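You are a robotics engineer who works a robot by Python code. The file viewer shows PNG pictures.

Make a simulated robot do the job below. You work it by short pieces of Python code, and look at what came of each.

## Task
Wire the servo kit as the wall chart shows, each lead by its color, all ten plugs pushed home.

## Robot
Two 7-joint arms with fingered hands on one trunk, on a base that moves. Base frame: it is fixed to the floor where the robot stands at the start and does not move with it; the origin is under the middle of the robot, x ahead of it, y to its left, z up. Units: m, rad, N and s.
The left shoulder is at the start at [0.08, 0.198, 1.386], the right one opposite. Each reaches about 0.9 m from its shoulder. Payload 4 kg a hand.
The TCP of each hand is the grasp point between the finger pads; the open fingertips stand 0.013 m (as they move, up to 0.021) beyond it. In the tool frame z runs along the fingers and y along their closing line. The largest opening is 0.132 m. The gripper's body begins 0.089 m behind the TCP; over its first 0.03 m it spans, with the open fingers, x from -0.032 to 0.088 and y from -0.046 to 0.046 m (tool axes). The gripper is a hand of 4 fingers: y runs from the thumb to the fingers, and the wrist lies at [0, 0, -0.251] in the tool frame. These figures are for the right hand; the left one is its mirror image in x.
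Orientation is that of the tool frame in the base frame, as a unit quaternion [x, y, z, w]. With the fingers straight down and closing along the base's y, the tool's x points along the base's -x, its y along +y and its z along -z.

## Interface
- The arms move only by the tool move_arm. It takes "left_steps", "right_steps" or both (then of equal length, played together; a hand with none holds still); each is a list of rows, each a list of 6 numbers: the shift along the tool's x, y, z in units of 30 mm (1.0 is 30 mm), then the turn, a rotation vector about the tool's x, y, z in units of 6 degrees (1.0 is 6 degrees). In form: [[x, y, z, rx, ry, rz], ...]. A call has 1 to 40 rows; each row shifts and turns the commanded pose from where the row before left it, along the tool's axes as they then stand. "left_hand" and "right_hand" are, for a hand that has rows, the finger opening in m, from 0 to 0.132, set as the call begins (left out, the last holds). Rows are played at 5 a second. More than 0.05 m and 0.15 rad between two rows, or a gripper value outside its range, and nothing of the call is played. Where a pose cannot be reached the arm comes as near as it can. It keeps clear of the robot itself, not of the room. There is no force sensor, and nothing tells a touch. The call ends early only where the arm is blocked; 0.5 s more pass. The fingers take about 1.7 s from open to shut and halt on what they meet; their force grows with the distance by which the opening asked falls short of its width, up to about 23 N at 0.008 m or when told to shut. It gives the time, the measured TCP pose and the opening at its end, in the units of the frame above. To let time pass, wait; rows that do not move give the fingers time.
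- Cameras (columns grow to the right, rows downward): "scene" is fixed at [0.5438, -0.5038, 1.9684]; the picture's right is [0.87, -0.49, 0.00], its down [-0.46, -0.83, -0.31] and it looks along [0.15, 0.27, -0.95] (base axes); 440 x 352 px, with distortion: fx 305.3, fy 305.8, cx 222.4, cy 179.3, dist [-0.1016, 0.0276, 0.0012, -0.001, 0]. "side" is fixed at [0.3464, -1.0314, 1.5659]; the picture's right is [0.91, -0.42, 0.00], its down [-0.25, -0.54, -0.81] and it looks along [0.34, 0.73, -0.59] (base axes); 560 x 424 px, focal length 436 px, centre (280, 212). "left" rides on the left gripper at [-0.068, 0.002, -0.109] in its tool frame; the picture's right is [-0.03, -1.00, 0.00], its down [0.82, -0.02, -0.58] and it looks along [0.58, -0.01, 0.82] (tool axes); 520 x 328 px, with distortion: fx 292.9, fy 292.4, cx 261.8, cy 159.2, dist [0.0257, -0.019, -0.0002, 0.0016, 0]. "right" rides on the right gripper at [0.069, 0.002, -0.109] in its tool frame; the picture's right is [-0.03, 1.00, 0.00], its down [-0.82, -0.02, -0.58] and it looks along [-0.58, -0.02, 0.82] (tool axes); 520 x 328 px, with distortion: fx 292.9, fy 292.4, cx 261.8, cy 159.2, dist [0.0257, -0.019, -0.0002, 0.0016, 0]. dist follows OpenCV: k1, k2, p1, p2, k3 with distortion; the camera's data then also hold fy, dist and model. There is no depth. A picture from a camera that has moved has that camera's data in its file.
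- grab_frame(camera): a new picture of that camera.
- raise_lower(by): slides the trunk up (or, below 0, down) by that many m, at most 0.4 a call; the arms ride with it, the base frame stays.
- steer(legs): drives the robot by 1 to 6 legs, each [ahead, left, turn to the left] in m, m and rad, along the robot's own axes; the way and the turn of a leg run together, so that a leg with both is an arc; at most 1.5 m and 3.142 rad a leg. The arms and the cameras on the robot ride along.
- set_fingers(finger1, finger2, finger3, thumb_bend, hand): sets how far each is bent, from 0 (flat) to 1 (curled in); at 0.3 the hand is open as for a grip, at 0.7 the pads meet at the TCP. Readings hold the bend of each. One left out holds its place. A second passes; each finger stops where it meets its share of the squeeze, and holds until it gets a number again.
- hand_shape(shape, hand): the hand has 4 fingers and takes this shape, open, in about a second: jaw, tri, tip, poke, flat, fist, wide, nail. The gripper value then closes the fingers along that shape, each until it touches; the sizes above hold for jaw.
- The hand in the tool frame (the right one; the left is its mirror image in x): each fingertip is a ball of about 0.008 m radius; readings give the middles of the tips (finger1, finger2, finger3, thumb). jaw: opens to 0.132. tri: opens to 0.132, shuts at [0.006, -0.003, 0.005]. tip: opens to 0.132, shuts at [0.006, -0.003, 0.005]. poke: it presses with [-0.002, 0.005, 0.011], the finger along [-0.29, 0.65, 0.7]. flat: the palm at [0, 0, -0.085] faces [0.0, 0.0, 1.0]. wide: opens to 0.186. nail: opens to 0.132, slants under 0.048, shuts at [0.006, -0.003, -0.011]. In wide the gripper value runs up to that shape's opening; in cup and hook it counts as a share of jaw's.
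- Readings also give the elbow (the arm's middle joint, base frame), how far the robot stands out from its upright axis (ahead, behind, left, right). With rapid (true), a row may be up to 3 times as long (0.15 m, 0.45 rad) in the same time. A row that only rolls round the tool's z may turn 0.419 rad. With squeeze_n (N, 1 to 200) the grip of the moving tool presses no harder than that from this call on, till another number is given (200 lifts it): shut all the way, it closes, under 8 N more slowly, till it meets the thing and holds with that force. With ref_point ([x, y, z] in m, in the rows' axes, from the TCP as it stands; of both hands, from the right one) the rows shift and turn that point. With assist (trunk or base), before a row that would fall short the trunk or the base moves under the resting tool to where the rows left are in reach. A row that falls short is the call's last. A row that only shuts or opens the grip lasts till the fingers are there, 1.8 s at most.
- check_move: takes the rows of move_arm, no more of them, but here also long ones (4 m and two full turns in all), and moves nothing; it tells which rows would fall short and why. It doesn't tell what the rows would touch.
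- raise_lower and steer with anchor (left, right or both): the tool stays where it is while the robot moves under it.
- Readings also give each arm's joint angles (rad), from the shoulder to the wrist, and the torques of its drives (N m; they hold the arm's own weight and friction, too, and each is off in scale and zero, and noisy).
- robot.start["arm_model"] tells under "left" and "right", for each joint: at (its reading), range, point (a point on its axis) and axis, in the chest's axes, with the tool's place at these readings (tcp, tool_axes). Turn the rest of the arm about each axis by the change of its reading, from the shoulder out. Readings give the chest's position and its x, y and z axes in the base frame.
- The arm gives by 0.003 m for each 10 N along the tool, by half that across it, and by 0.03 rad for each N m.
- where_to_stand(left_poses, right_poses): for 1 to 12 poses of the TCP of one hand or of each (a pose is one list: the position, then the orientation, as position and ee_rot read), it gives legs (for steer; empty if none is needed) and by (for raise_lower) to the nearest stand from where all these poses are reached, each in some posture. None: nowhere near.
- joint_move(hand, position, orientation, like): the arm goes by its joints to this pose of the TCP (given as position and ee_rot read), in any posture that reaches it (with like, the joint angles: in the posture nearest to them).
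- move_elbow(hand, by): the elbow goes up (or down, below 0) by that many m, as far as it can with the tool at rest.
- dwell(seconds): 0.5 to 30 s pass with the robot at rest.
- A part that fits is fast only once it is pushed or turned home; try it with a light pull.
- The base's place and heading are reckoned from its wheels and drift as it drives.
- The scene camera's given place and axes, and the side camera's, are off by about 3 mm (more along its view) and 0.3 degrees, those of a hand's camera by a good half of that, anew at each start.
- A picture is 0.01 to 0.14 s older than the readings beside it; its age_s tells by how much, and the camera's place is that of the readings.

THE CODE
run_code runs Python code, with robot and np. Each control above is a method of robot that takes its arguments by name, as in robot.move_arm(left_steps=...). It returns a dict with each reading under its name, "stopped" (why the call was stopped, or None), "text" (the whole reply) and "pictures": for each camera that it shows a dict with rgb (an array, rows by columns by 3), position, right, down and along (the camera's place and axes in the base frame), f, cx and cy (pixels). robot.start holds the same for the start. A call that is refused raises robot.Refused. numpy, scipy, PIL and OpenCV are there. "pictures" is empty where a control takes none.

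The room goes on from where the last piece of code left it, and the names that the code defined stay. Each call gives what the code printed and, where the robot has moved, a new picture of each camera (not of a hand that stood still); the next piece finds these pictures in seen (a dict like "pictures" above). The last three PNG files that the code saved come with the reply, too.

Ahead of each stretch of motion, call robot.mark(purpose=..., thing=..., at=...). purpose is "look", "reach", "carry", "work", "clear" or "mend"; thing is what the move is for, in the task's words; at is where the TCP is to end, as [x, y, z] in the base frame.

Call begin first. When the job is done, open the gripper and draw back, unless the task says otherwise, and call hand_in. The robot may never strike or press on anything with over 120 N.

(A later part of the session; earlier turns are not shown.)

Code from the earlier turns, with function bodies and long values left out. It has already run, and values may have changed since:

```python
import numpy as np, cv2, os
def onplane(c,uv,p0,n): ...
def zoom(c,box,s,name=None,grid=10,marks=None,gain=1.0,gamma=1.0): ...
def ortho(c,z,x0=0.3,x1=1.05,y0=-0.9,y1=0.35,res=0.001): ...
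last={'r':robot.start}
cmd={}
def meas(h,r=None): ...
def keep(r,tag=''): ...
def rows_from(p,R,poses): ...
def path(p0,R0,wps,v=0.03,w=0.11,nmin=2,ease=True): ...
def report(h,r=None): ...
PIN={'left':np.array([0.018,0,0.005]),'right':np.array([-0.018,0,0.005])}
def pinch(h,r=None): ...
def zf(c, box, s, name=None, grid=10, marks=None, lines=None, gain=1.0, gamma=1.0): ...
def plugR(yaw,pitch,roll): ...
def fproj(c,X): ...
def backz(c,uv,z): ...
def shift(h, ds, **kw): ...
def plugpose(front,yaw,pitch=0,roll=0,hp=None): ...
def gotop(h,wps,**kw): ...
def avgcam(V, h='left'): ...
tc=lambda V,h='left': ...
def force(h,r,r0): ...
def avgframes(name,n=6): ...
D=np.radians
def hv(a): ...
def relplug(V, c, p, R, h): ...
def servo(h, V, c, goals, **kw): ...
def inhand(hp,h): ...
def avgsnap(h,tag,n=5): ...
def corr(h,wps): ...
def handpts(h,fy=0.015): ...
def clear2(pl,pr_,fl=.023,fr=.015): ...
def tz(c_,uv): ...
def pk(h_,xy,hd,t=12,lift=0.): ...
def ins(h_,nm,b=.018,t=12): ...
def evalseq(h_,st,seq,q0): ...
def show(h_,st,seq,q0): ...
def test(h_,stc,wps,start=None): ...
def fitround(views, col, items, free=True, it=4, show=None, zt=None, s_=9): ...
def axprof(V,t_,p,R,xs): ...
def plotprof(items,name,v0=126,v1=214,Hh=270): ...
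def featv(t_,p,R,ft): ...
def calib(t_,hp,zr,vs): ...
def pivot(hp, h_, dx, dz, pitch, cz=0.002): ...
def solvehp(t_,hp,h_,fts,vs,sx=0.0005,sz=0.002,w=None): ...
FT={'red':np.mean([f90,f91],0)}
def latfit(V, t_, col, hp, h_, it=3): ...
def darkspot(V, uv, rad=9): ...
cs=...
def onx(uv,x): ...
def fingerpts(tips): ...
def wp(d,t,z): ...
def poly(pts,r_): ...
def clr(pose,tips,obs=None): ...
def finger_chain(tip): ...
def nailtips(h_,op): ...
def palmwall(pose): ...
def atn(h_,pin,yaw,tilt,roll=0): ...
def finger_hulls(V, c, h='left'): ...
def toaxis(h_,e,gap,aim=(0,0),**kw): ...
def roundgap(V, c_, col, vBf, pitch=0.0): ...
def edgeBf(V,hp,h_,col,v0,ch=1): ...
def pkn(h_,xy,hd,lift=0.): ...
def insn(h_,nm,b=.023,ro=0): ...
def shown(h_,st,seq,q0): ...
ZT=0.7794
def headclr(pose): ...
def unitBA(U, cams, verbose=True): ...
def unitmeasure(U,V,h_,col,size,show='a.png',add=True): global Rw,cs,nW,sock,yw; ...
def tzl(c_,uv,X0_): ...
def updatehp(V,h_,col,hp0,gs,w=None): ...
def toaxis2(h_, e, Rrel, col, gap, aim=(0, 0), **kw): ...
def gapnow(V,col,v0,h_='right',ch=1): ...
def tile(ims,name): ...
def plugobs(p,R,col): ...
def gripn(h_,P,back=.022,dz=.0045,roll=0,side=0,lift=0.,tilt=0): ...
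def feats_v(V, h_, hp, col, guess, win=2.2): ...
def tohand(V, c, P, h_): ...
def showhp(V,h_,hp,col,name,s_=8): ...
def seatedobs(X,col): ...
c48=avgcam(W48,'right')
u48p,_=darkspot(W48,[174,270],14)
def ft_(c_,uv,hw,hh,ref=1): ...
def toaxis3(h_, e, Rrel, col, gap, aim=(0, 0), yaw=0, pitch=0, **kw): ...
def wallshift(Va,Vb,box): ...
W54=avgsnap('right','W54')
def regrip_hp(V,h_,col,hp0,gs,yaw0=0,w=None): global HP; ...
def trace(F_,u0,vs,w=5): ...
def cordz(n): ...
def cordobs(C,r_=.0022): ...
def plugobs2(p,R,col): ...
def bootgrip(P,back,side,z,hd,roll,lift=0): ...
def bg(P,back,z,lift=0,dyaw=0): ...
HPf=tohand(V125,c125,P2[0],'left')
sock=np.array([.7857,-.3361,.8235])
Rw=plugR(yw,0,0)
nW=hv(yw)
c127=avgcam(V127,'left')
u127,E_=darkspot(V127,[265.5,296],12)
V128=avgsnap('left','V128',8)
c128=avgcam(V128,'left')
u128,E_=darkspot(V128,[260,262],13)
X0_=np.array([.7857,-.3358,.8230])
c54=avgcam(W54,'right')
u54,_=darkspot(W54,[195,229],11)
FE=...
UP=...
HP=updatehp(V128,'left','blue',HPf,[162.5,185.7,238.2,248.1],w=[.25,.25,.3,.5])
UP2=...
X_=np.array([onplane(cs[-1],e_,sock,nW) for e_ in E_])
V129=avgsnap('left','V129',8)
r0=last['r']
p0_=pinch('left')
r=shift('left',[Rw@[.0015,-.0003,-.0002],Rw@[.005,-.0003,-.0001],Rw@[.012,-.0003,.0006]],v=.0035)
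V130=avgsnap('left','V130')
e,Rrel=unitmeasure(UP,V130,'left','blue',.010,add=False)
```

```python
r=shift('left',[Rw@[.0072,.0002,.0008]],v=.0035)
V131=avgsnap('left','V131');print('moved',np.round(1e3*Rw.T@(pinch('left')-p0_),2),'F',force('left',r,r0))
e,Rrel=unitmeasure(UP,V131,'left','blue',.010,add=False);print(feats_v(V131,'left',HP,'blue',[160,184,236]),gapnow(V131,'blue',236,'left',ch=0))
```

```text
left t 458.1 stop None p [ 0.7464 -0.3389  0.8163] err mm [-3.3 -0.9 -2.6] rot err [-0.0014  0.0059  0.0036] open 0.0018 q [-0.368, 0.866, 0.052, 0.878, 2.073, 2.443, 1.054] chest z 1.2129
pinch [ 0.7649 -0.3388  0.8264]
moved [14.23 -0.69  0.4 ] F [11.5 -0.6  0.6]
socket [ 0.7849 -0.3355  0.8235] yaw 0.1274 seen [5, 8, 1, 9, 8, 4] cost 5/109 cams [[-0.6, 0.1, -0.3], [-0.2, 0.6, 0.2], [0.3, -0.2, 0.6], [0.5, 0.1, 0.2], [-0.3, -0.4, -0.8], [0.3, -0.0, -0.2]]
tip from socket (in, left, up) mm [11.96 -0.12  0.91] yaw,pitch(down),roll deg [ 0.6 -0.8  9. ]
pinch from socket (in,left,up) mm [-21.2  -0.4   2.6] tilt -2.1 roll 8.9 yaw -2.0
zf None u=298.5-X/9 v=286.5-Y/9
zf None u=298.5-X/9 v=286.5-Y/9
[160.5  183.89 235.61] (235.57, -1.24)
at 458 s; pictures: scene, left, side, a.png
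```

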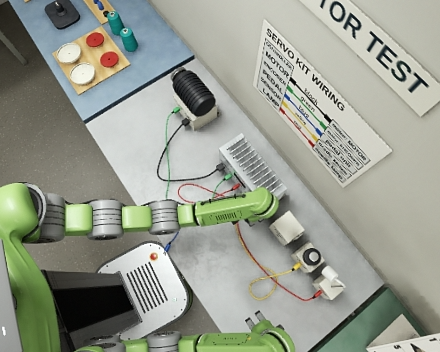

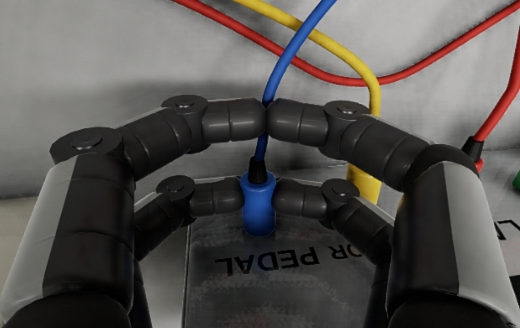

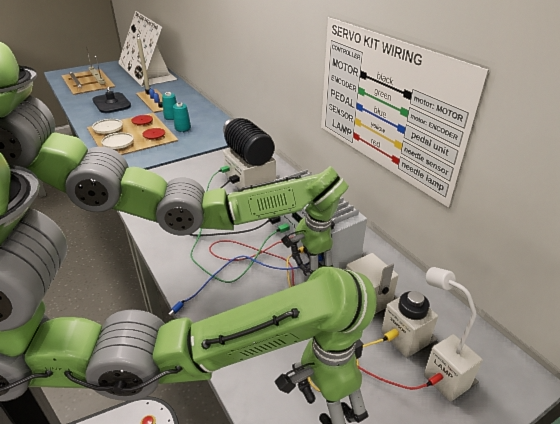

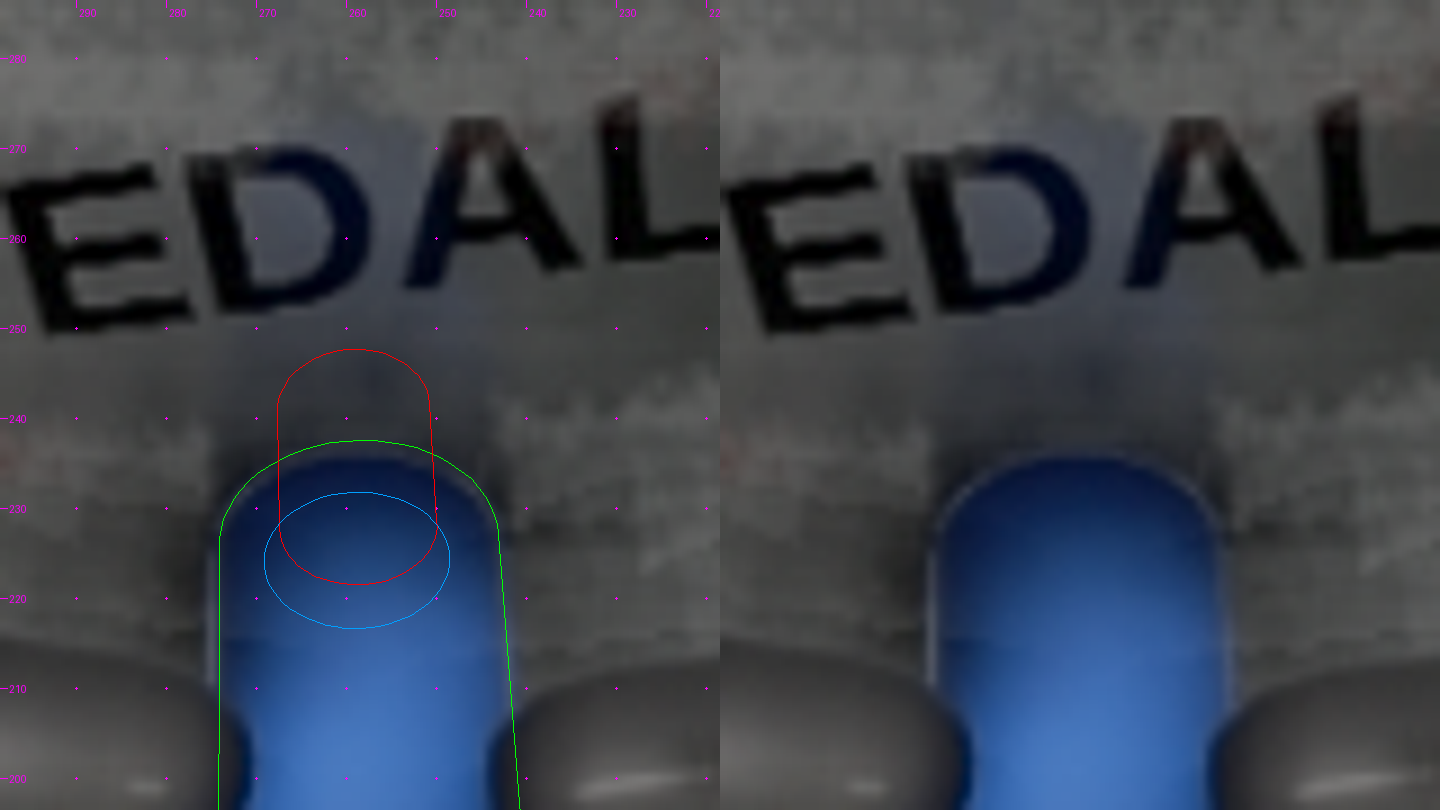

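```python
r=shift('left',[Rw@[.0024,0,.0001]],v=.003)
V132=avgsnap('left','V132');print('moved',np.round(1e3*Rw.T@(pinch('left')-p0_),2),'F',force('left',r,r0))
e,Rrel=unitmeasure(UP,V132,'left','blue',.010,add=False,show=None);print(feats_v(V132,'left',HP,'blue',[160,183.5,235]),gapnow(V132,'blue',235,'left',ch=0))
print('text shift',wallshift(V131,V132,(225,247,300,276)),'front shift',wallshift(V131,V132,(243,222,276,241)),'boot shift',wallshift(V131,V132,(246,155,270,192)))
```

```text
left t 458.6 stop None p [ 0.7457 -0.3388  0.8163] err mm [-6.4 -1.2 -2.7] rot err [-0.0033  0.0056  0.0056] open 0.0017 q [-0.367, 0.878, 0.044, 0.869, 2.086, 2.431, 1.066] chest z 1.213
pinch [ 0.7642 -0.3386  0.8264]
moved [13.55 -0.45  0.41] F [19.4 -3.  -0.7]
socket [ 0.7847 -0.3355  0.8237] yaw 0.1277 seen [5, 8, 1, 9, 8, 3] cost 5/107 cams [[-0.6, 0.1, -0.3], [-0.2, 0.7, 0.2], [0.3, -0.1, 0.7], [0.5, 0.2, 0.2], [-0.3, -0.3, -0.7], [0.3, -0.5, -0.4]]
tip from socket (in, left, up) mm [12.42 -0.38  0.66] yaw,pitch(down),roll deg [ 0.6 -0.8  8.9]
pinch from socket (in,left,up) mm [-20.7  -0.7   2.4] tilt -2.1 roll 8.8 yaw -2.0
[159.44 183.34 235.5 ] (235.44, -1.39)
text shift [ 0.5  -0.36  0.98] front shift [ 0.58 -0.38  0.97] boot shift [ 0.65 -0.83  0.99]
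at 459 s; pictures: scene, side
```

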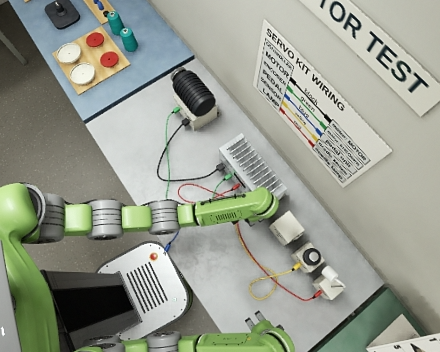

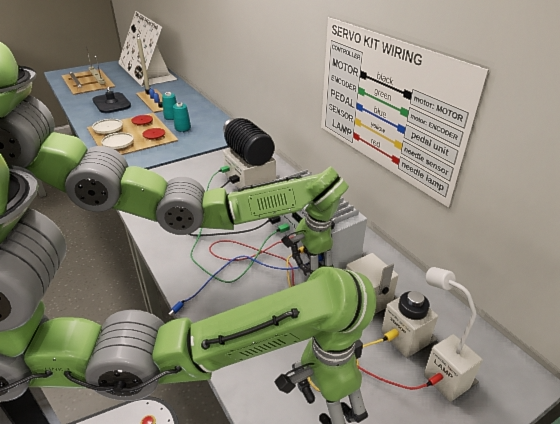

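```python
robot.mark(purpose='work',thing='light pull on the blue plug in the controller',at=(meas('left')[0]-nW*.001).tolist())
r=shift('left',[Rw@[-.0103,0,-.001]],v=.0035)
V133=avgsnap('left','V133');print('moved',np.round(1e3*Rw.T@(pinch('left')-p0_),2),'F',force('left',r,r0))
e,Rrel=unitmeasure(UP,V133,'left','blue',.010,add=False,show=None);print(feats_v(V133,'left',HP,'blue',[162,185.5,237]),gapnow(V133,'blue',237,'left',ch=0))
S_=avgframes('scene',12);S2_=avgframes('side',12)
a=ortho(S2_,ZT+.0075,.37,.65,-.40,-.15,.0004);b=ortho(S_,ZT+.0075,.37,.65,-.40,-.15,.0004);tile([a,b],'a.png')
tile([zoom(S2_,(160,285,200,325),16,None,gamma=.8),zoom(S_,(155,228,185,262),18,None,gamma=.8)],'b.png');print(r['text'])
```

```text
left t 459.8 stop None p [ 0.7437 -0.3389  0.8159] err mm [ 1.8  0.1 -2.1] rot err [-0.0013  0.004   0.0015] open 0.0017 q [-0.372, 0.836, 0.079, 0.906, 2.044, 2.478, 1.028] chest z 1.2123
pinch [ 0.7622 -0.3388  0.8261]
moved [11.52 -0.4   0.04] F [-4.9  1.7  1.3]
socket [ 0.7845 -0.3355  0.8237] yaw 0.1274 seen [5, 8, 1, 9, 8, 4] cost 6/109 cams [[-0.7, 0.1, -0.4], [-0.3, 0.6, 0.1], [0.3, -0.1, 0.6], [0.4, 0.2, 0.1], [-0.4, -0.3, -0.8], [0.9, -0.3, -0.1]]
tip from socket (in, left, up) mm [11.28 -0.02  0.86] yaw,pitch(down),roll deg [ 0.4 -0.9  9. ]
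pinch from socket (in,left,up) mm [-21.9  -0.2   2.5] tilt -1.9 roll 8.9 yaw -2.1
[162.02 185.44 237.44] (237.46, -1.71)
clock: 459.8
left_position: [0.7437, -0.3389, 0.8159]
left_ee_rot: [0.996, 0.047, -0.023, -0.077]
left_opening: 0.0017
left_shape: nail
left_bend: [0.75, 0.73, 0.73, 0.61]
left_fingertips: [[-0.0178, 0.0051, -0.0104], [0.0174, 0.013, -0.0122], [0.0179, -0.0119, -0.0124], [-0.0181, -0.0071, -0.0103]]
left_joint angles: [-0.372, 0.836, 0.079, 0.906, 2.044, 2.478, 1.028]
left_joint torques: [-0.11, 17.97, 11.73, 6.28, -0.15, 0.75, 0.1]
left_elbow: [0.4703, -0.2617, 1.0268]
right_position: [0.5831, -0.7178, 0.8919]
right_ee_rot: [-0.046, 0.999, -0.002, 0.0]
right_opening: 0.0226
right_shape: nail
right_bend: [0.69, 0.69, 0.69, 0.53]
right_fingertips: [[0.0176, 0.0186, -0.0116], [-0.0175, 0.0187, -0.0115], [-0.0182, -0.0189, -0.011], [0.019, -0.0193, -0.0112]]
right_joint angles: [0.405, -0.353, 1.621, 0.771, 1.927, 2.77, -0.138]
right_joint torques: [0.0, 9.74, 13.81, 6.52, 0.02, -0.03, -0.04]
right_elbow: [0.3122, -0.6034, 1.0377]
left joints allow a turn about the tool's z of: [4.363, -1.92]
trunk travel left (down, up): [-0.622, 0.218]
robot x, y, heading: [0.1285, -0.3611, 0.004]
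stands out: [0.688, 0.275, 0.284, 0.429]
chest position: [0.1344, -0.3633, 1.2123]
chest axes: [[1.0, 0.0021, -0.0034], [-0.0021, 1.0, 0.0011], [0.0034, -0.0011, 1.0]]
at 460 s; pictures: scene, side, a.png, b.png
```

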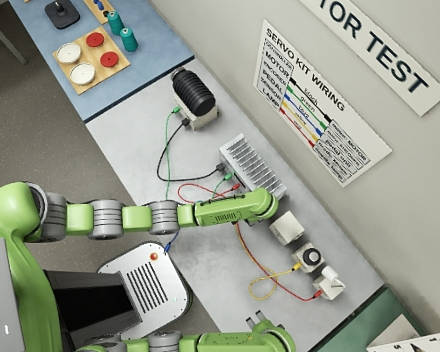

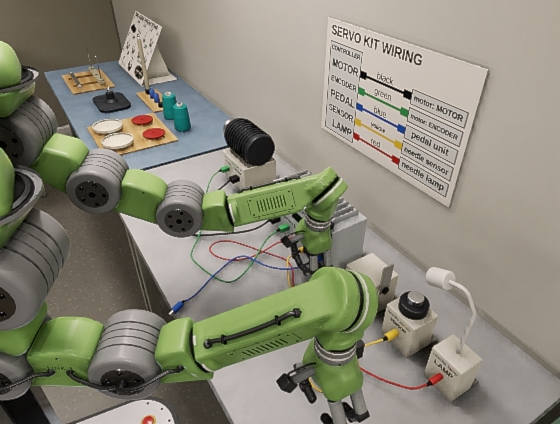

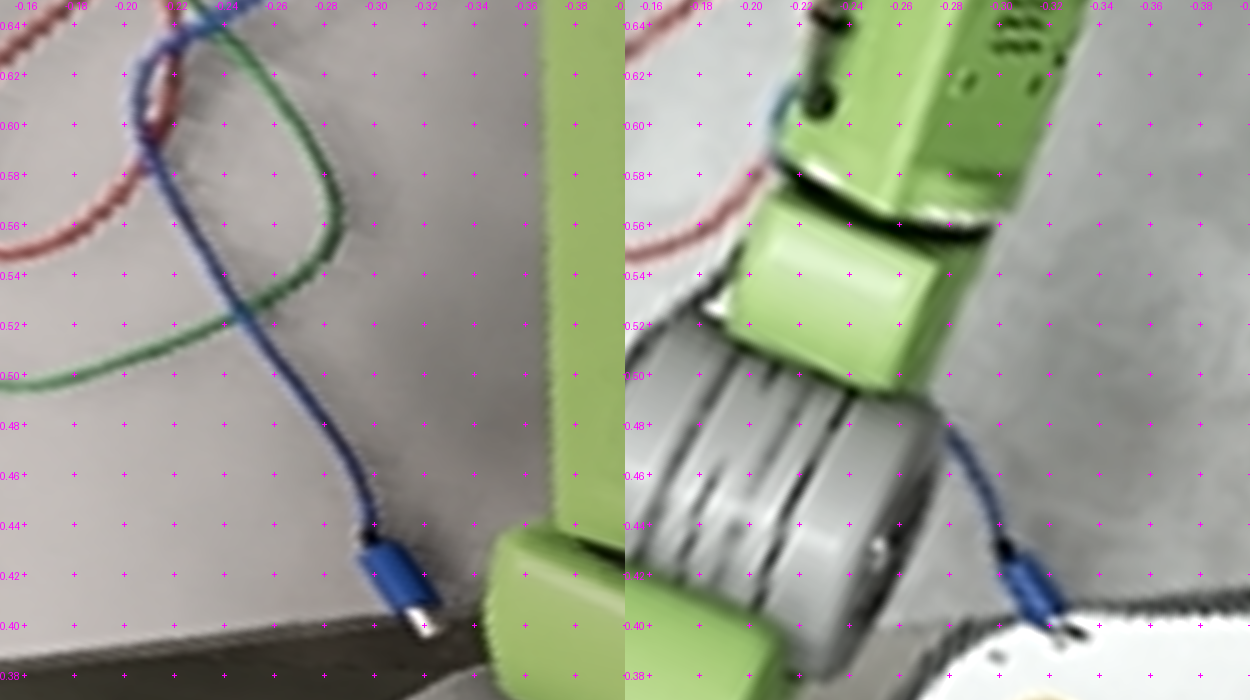

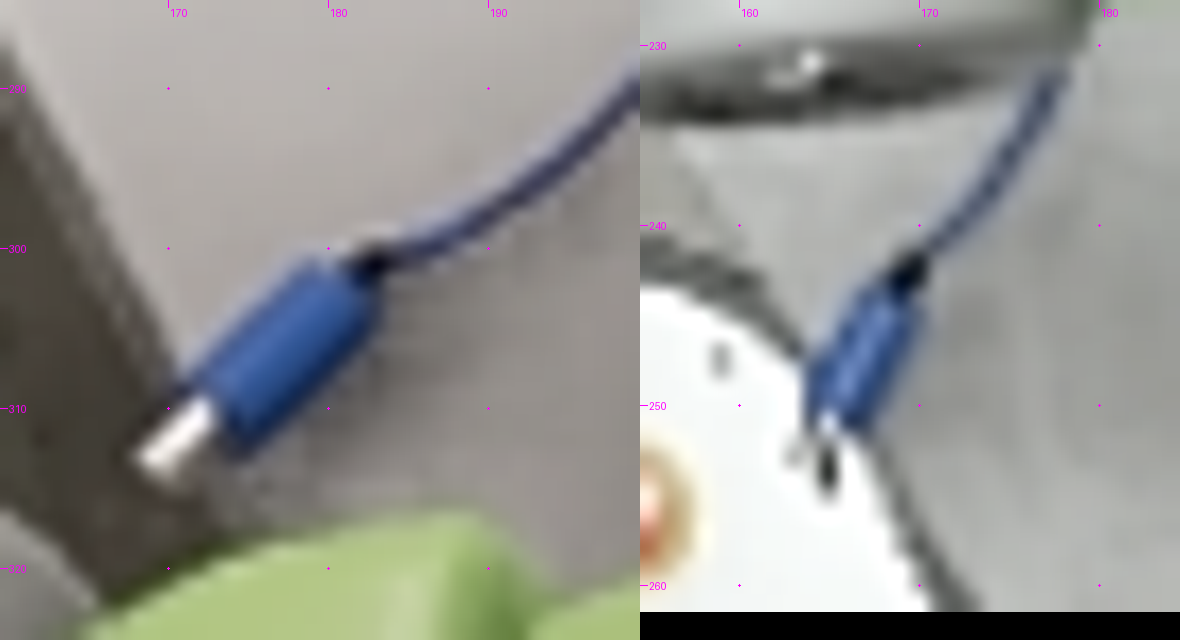

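```python
B2=(np.array([.4045,-.3195,ZT+.0075]),plugR(D(-146),0,0))
pc,Rc=cmd['left'];upv=-Rc[:,2]
w1=[(pc+upv*.016-nW*.001,Rc),(pc+upv*.036-nW*.04,Rc)]
w2=[atn('left',[.58,-.33,.875],D(-60),0,D(3)),gripn('left',B2,back=.027,lift=.035)]
ped=np.array([.8025,-.4755,.8235])
w3=[gripn('left',B2,dz=.0035),gripn('left',B2,dz=.0035,lift=.03),atn('left',[.53,-.40,.84],D(-70),0,D(-5)),atn('left',ped-nW*.09,.126,0,D(-12)),atn('left',ped-nW*.013,.126,0,D(-12))]
for ww in(w1+w2,w1+w2+w3[:1],w1+w2+w3):
    ps=path(pc,Rc,ww,v=.06,w=.25,ease=False);print(len(ps),robot.check_move(left_steps=rows_from(pc,Rc,ps))['text'])
st=None
```

```text
12 every row is in reach
left fingertips at the last pose, as now bent (base frame): [[0.455, -0.28, 0.824], [0.42, -0.294, 0.826], [0.434, -0.314, 0.826], [0.462, -0.291, 0.824]]
13 every row is in reach
left fingertips at the last pose, as now bent (base frame): [[0.451, -0.283, 0.788], [0.416, -0.296, 0.79], [0.43, -0.317, 0.79], [0.458, -0.294, 0.788]]
25 every row is in reach
left fingertips at the last pose, as now bent (base frame): [[0.755, -0.486, 0.822], [0.792, -0.489, 0.825], [0.789, -0.465, 0.82], [0.754, -0.474, 0.819]]
at 460 s; pictures: scene, side
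```

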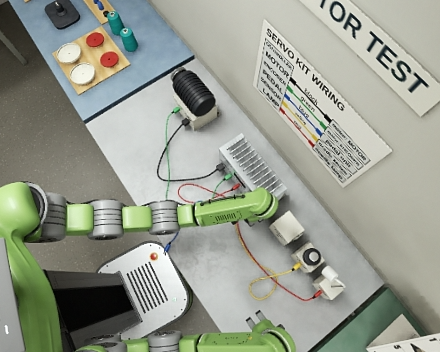

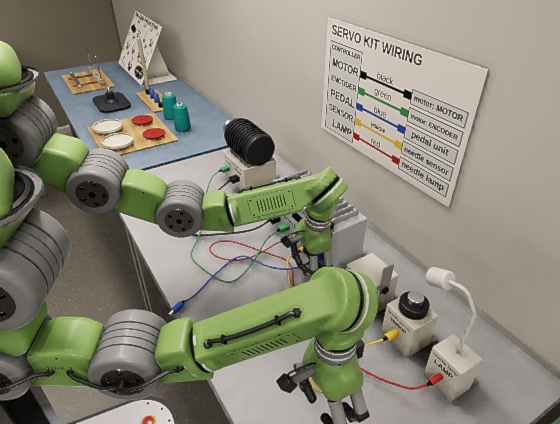

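```python
robot.mark(purpose='clear',thing='blue plug in the controller PEDAL socket',at=w1[-1][0].tolist())
ps=path(pc,Rc,w1,v=.016);rows=[[0.]*6]*2+rows_from(pc,Rc,ps)
r=keep(robot.move_arm(left_steps=rows,left_hand=.022,squeeze_n=200));cmd['left']=ps[-1];report('left')
V134=avgsnap('left','V134')
zf(V134,(150,100,420,328),4,'a.png',grid=50,gamma=.8)
S_=avgframes('scene',10);S2_=avgframes('side',12)
tile([zoom(S2_,(150,235,290,335),6,None,gamma=.8),zoom(S_,(150,225,195,270),12,None,gamma=.8)],'b.png')
```

```text
left t 462.5 stop None p [ 0.7054 -0.3495  0.8504] err mm [ 1.5  0.  -3.2] rot err [-0.0033  0.0021 -0.0006] open 0.0219 q [-0.414, 0.592, 0.442, 0.927, 1.707, 2.869, 0.716] chest z 1.213
zf a.png u=419.5-X/4 v=327.5-Y/4
at 463 s; pictures: scene, left, side, a.png, b.png
```

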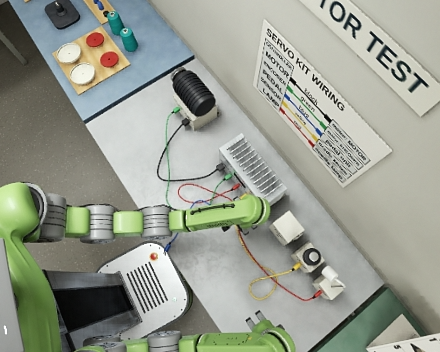

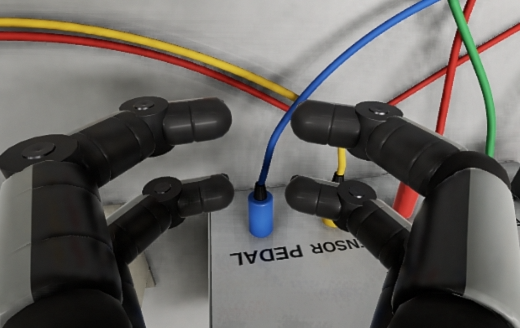

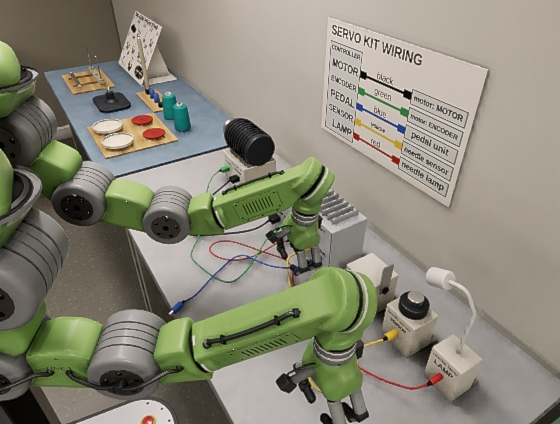

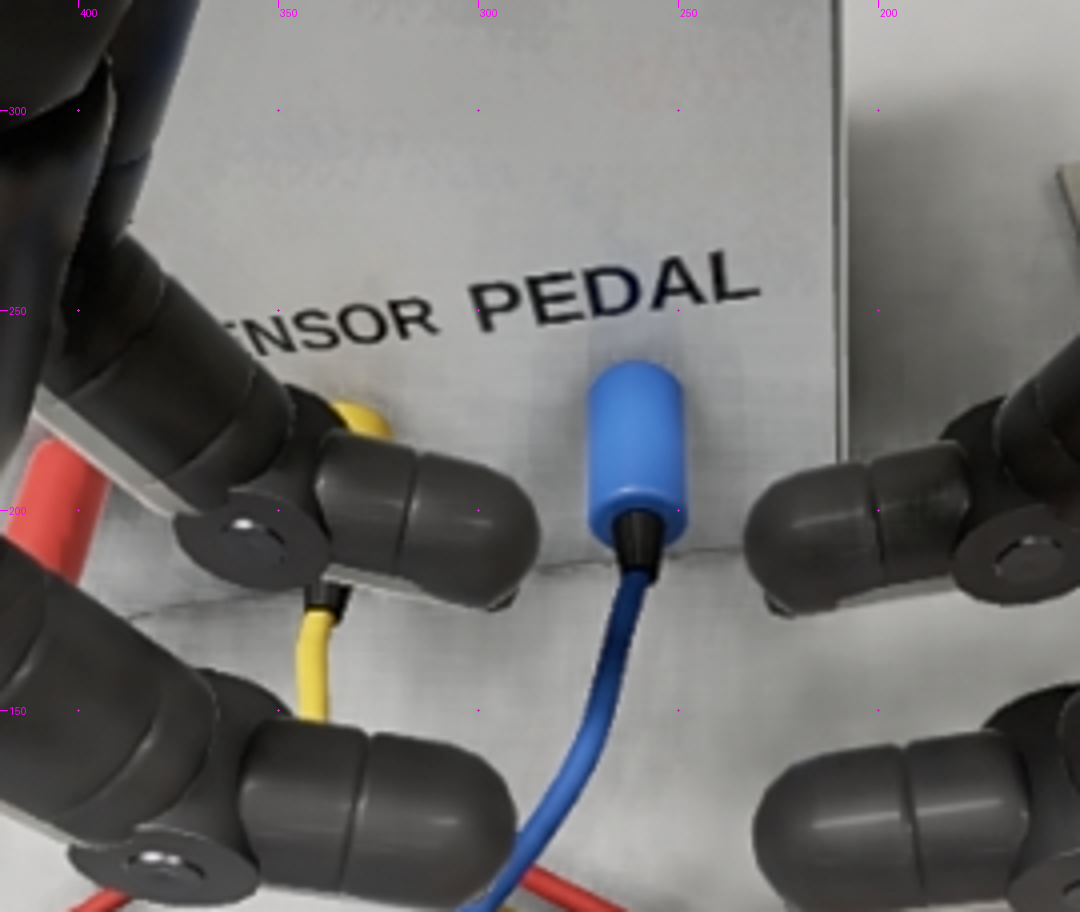

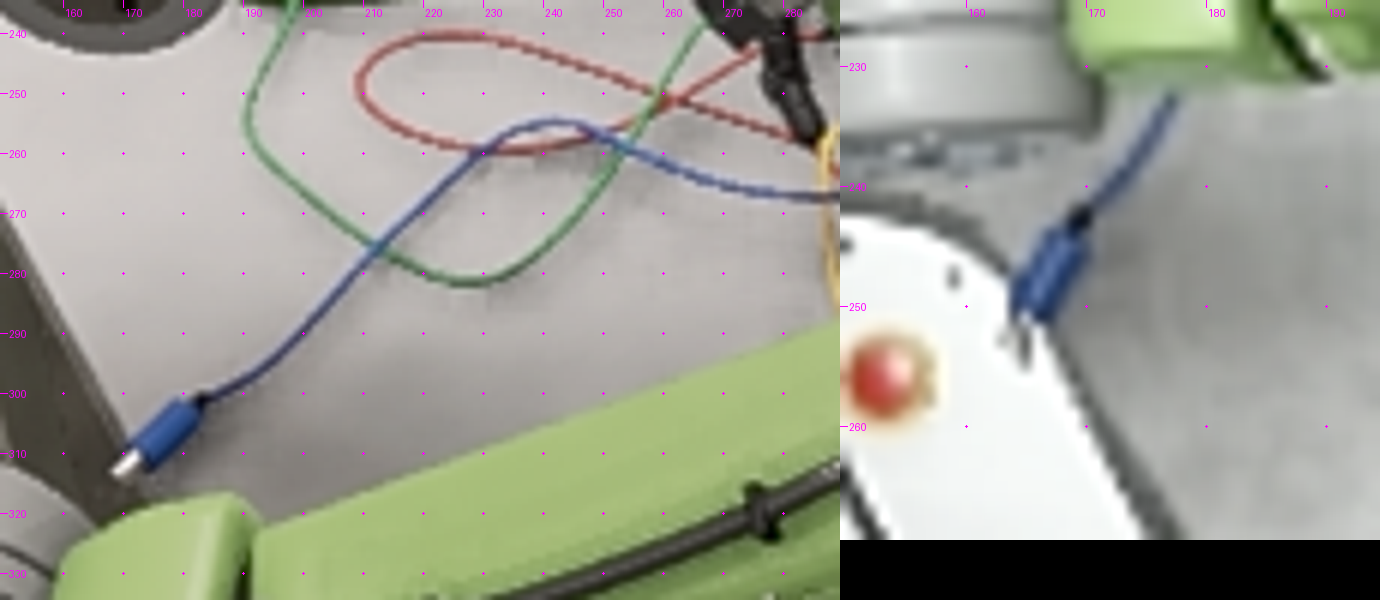

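```python
f2=backz(S2_,[[172.3,310.8],[181,303.3]],ZT+.0075);f3=backz(S_,[[164.8,250.6],[168.5,244.2]],ZT+.0075);print(f2,f3,[np.degrees(np.arctan2(*(f_[0]-f_[1])[1::-1])) for f_ in(f2,f3)])
B2=(np.array([.404,-.318,ZT+.0075]),plugR(D(-153),0,0))
w2=[atn('left',[.585,-.345,.88],D(-65),0,D(3)),gripn('left',B2,back=.027,lift=.038)]
robot.mark(purpose='reach',thing='last blue plug',at=gripn('left',B2,dz=.0035)[0].tolist())
r=gotop('left',w2,v=.03,w=.14)
V135=avgsnap('left','V135',8);c135=avgcam(V135,'left')
P2=fitround([(V135,c135,'left',[0])],'blue',[(B2[0][:2],D(-153))],show='a.png',it=10,free=False);relplug(V135,c135,*P2[0],'left')
```

```text
[[ 0.4056 -0.317   0.7869]
 [ 0.4296 -0.303   0.7869]] [[ 0.4017 -0.3196  0.7869]
 [ 0.4248 -0.3049  0.7869]] [-149.81257171149264, -147.61212012414165]
left t 467.9 stop None p [ 0.4437 -0.2961  0.8193] err mm [ 1.1  1.5 -2.3] rot err [-0.0033  0.0021 -0.0018] open 0.0219 q [-0.517, -1.042, 1.571, 1.419, 2.129, 2.536, -1.6] chest z 1.2048
blue W,L,rho [15.   30.1   1.41] pts [123] rms 0.25 [([0.4064, -0.3234, 0.7869], -145.8)]
zf a.png u=292.5-X/9 v=206.5-Y/9
pinch in plug axes (fwd,left,up) mm [-28.7  -3.2  44. ]
at 468 s; pictures: scene, left, side, a.png
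```

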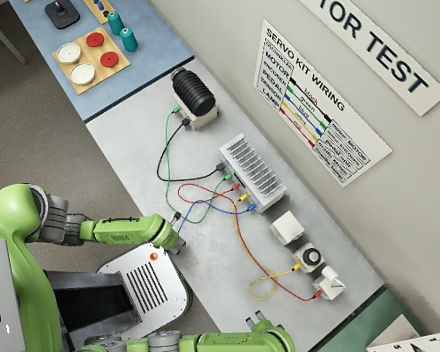

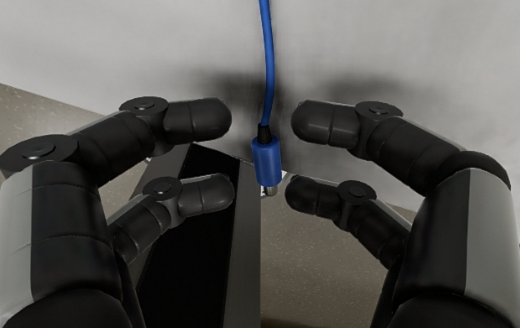

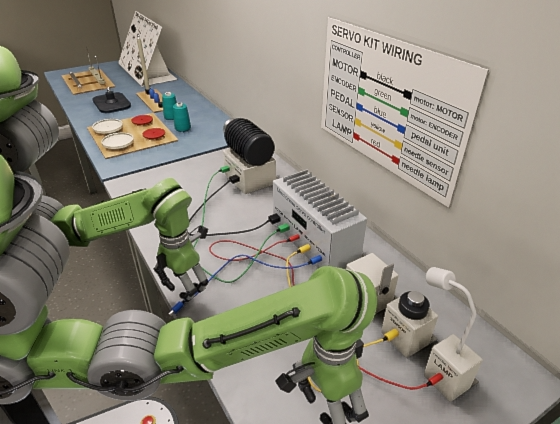

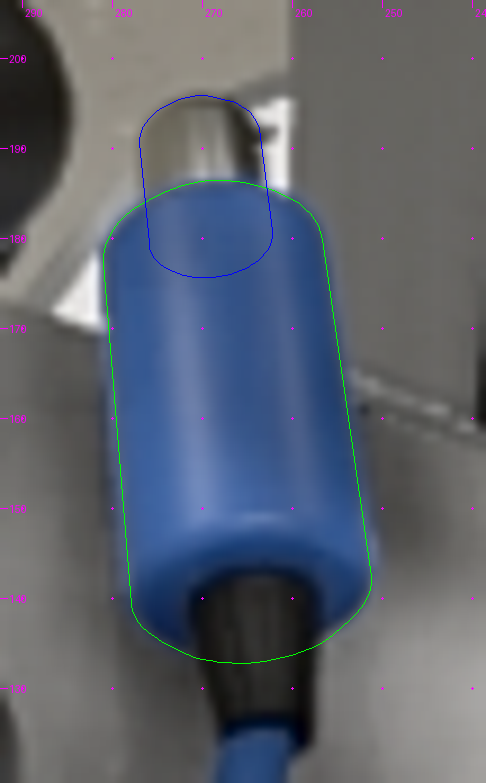

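```python
B2=P2[0];Bg=(B2[0],plugR(D(-147.5),0,0))
r=servo('left',V135,c135,[gripn('left',Bg,back=.0226,dz=.0033,side=-.0006,lift=.013)],v=.010,w=.06)
V136=avgsnap('left','V136',8);c136=avgcam(V136,'left')
P2=fitround([(V136,c136,'left',[0])],'blue',[(B2[0][:2],D(-146))],show=None,it=8,free=False);relplug(V136,c136,*P2[0],'left')
zf(V136,(180,40,340,250),5,'b.png',gamma=.6,grid=20)
```

```text
left t 469.2 stop None p [ 0.4395 -0.3013  0.7924] err mm [ 1.   0.9 -1.5] rot err [-0.0016  0.0028  0.002 ] open 0.0219 q [-0.543, -0.97, 1.426, 1.461, 2.175, 2.475, -1.426] chest z 1.2048
blue W,L,rho [15.   30.1   1.41] pts [142] rms 0.28 [([0.4068, -0.3235, 0.7869], -145.7)]
pinch in plug axes (fwd,left,up) mm [-22.    0.2  16.5]
zf b.png u=339.5-X/5 v=249.5-Y/5
at 469 s; pictures: scene, left, side, b.png
```

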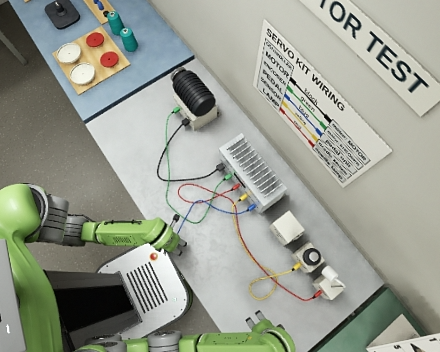

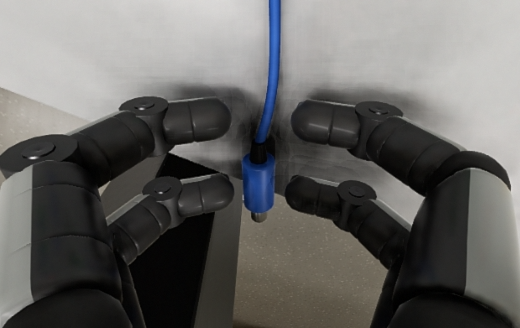

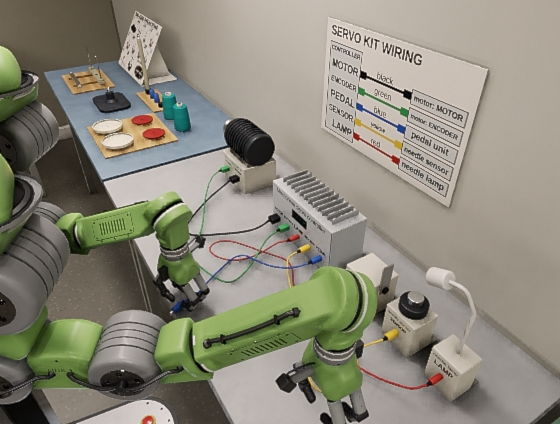

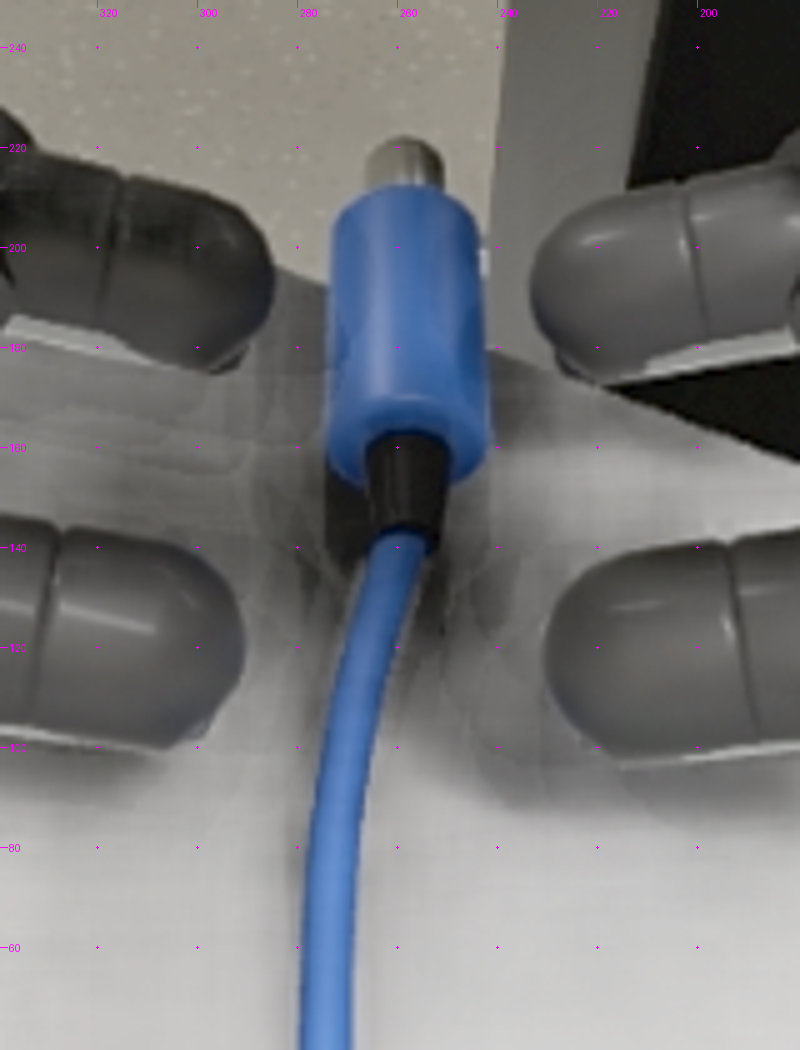

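```python
B2=P2[0];Bg=(B2[0],plugR(D(-147.5),0,0))
r=servo('left',V136,c136,[gripn('left',Bg,back=.0226,dz=.0033,side=-.0004)],v=.005)
V137=avgsnap('left','V137',8);c137=avgcam(V137,'left')
P2=fitround([(V137,c137,'left',[0])],'blue',[(B2[0][:2],D(-146))],show=None,it=8,free=False);pt,Rt=relplug(V137,c137,*P2[0],'left');print(pinch('left'))
HPf=tohand(V137,c137,P2[0],'left');inhand(HPf,'left')
pv=[featv(tc(V137,'left'),*HPf,ft) for ft in FT['blue']];print(np.round(pv,2),feats_v(V137,'left',HPf,'blue',pv))
o_=HPf[1].T@(PIN['left']-HPf[0]);assert abs(o_[0]+.0226)<.002 and abs(o_[1])<.002 and o_[2]<.0048
r=keep(robot.move_arm(left_steps=[[0.]*6],left_hand=0,squeeze_n=5));report('left');print(r['left_fingertips'])
V138=avgsnap('left','V138',4)
zf(V138,(195,90,325,260),6,'b.png',gamma=.6)
```

```text
left t 470.7 stop None p [ 0.4404 -0.3016  0.7785] err mm [ 1.2  0.4 -2.1] rot err [-0.0018  0.0029 -0.0041] open 0.0219 q [-0.541, -0.895, 1.299, 1.518, 2.166, 2.487, -1.445] chest z 1.2048
blue W,L,rho [15.   30.1   1.41] pts [152] rms 0.44 [([0.4068, -0.323, 0.7869], -145.7)]
pinch in plug axes (fwd,left,up) mm [-22.4  -0.1   2.8]
[ 0.4252 -0.3112  0.7895]
pinch in plug [-22.4  -0.1   2.8] plug ypr in hand [2.1 0.  0. ]
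[161.11 183.92 234.3  243.47] [160.85 183.71 234.33 243.43]
left t 472.2 stop None p [ 0.4405 -0.3017  0.7787] err mm [ 1.3  0.3 -1.9] rot err [ 0.0015  0.006  -0.0021] open 0.0037 q [-0.541, -0.895, 1.3, 1.517, 2.164, 2.489, -1.447] chest z 1.2048
[[-0.0183, 0.005, -0.0093], [0.0173, 0.0141, -0.011], [0.0177, -0.0138, -0.0113], [-0.0178, -0.0103, -0.0103]]
zf b.png u=324.5-X/6 v=259.5-Y/6
at 472 s; pictures: scene, left, side, b.png
```

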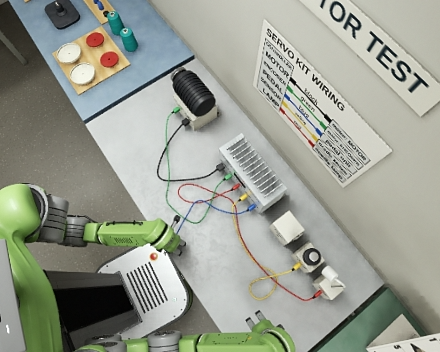

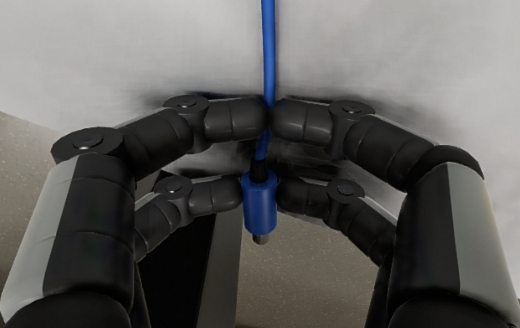

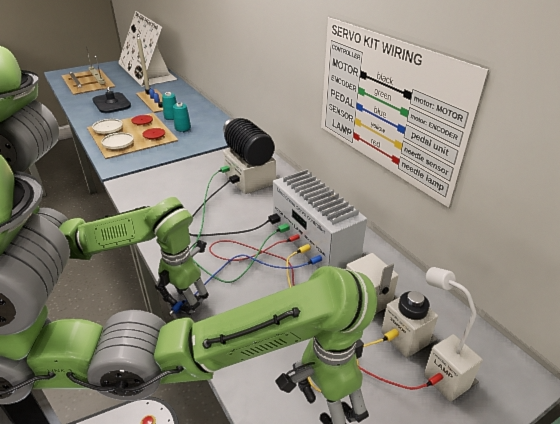

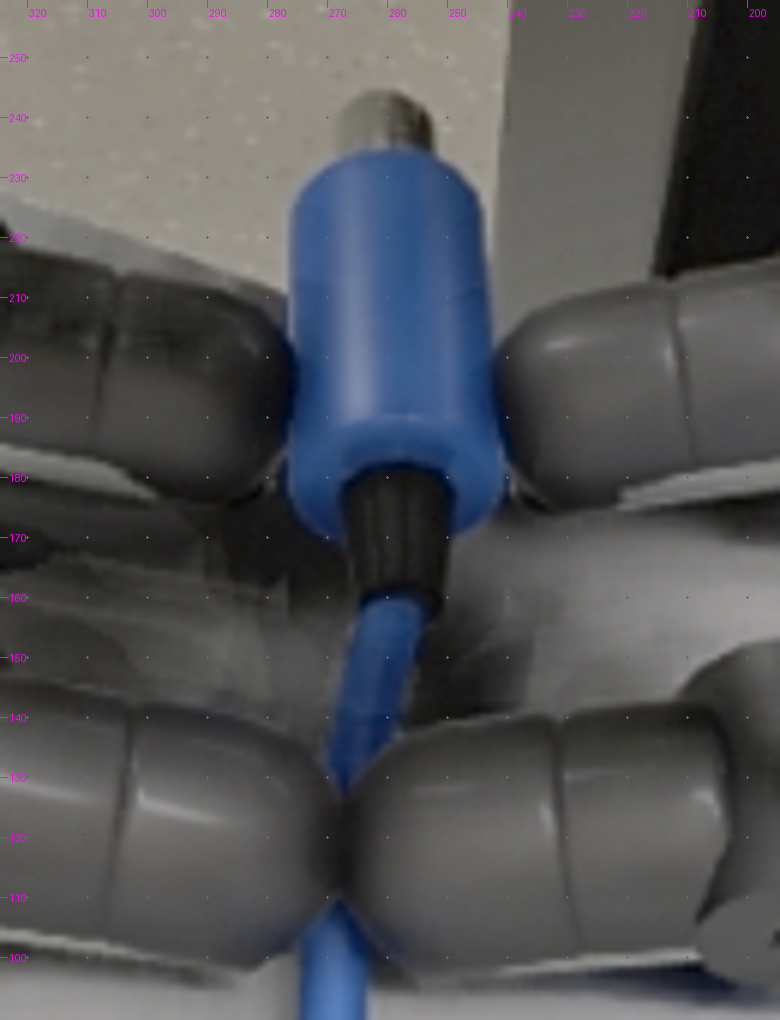

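```python
r=keep(robot.move_arm(left_steps=[[0.]*6]*3,left_hand=0,squeeze_n=20));report('left');print(r['left_fingertips'])
V139=avgsnap('left','V139',8);HP=HPf
showhp(V139,'left',HP,'blue','a.png')
```

```text
left t 473.1 stop None p [ 0.4404 -0.3015  0.779 ] err mm [ 1.2  0.5 -1.6] rot err [ 0.0015  0.006  -0.0021] open 0.0018 q [-0.541, -0.895, 1.302, 1.517, 2.164, 2.491, -1.447] chest z 1.2048
[[-0.0184, 0.0035, -0.0104], [0.0187, 0.0126, -0.0109], [0.0181, -0.0133, -0.0128], [-0.018, -0.009, -0.0103]]
zf a.png u=286.5-X/8 v=254.5-Y/8
at 473 s; pictures: scene, side, a.png
```

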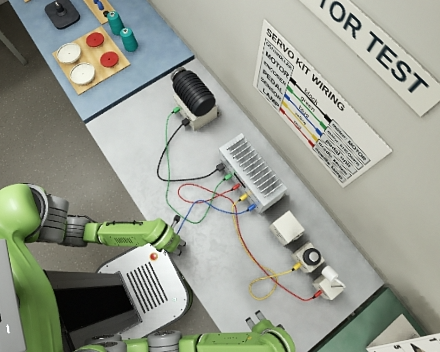

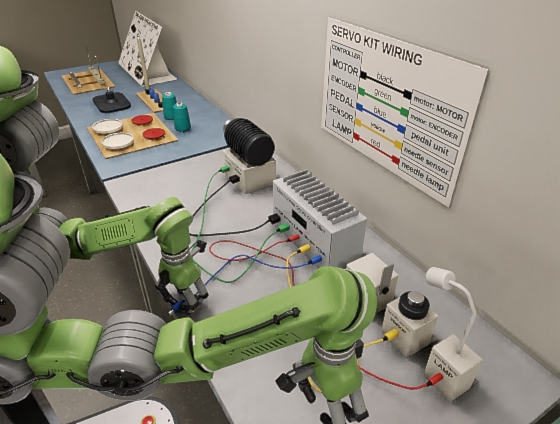

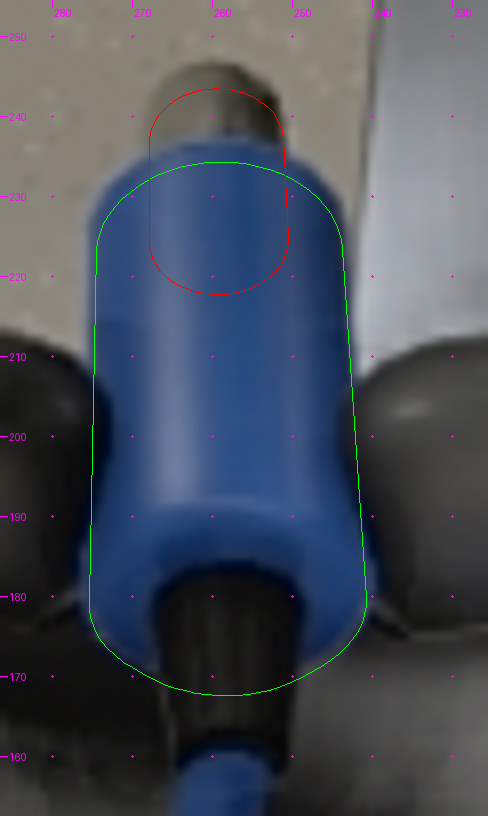

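```python
HP=updatehp(V139,'left','blue',HPf,[161,184.5,237,246.8])
sock=np.array([.8022,-.4752,.8235]);yw=.126;Rw=plugR(yw,0,0);nW=hv(yw)
pm,Rm=meas('left')
wps=[(pm+[.006,0,.02],Rm),plugpose([.49,-.385,.835],D(-112),D(-2),D(-2)),plugpose([.635,-.475,.838],D(-48),D(-2),D(-7)),plugpose(sock-nW*.068+[0,0,.007],yw-D(3),D(-2),D(-11))]
p_,R_=cmd['left'];ps=path(p_,R_,corr('left',wps+[plugpose(sock+nW*.009,yw,0,D(-11))]),.03,.14);t=robot.check_move(left_steps=rows_from(p_,R_,ps))['text'];print(len(ps),t)
print(clear2(ps[::3],[meas('right')]*len(ps[::3])))
assert 'every row' in t
robot.mark(purpose='carry',thing='blue plug to the pedal unit socket',at=plugpose(sock,yw,0,D(-11))[0].tolist())
r=gotop('left',wps,v=.024,w=.12)
V140=avgsnap('left','V140',8);c140=avgcam(V140,'left');print(r['left_fingertips'])
zf(V140,(150,90,400,328),4,'a.png',gamma=.7,grid=20,marks=fproj(c140,np.array([sock])))
```

```text
marks [160.52 184.45 236.49 246.77]
slip fwd,up mm [-0.06  0.61] nose-up deg 2.7 res px [ 0.23 -0.31  0.11 -0.04]
side mm 0.09 yaw 0.1 bias 0.43 pts 89 rms 0.37
pinch in plug [-22.3  -0.1   2.2] plug ypr in hand [ 2.2 -2.7 -0. ]
24 every row is in reach
left fingertips at the last pose, as now bent (base frame): [[0.753, -0.484, 0.827], [0.789, -0.49, 0.828], [0.787, -0.464, 0.824], [0.752, -0.471, 0.824]]
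[236 230 203 166 122  70  72 145]
left t 479.1 stop None p [ 0.6936 -0.4872  0.8217] err mm [ 0.4  1.  -1.1] rot err [-0.0067  0.0008 -0.0032] open 0.0016 q [-0.517, 0.695, 0.119, 1.129, 2.466, 2.318, 1.314] chest z 1.209
[[-0.0184, 0.0035, -0.0104], [0.0187, 0.0126, -0.0109], [0.0181, -0.0133, -0.0128], [-0.018, -0.009, -0.0103]]
zf a.png u=399.5-X/4 v=327.5-Y/4
at 479 s; pictures: scene, left, side, a.png
```

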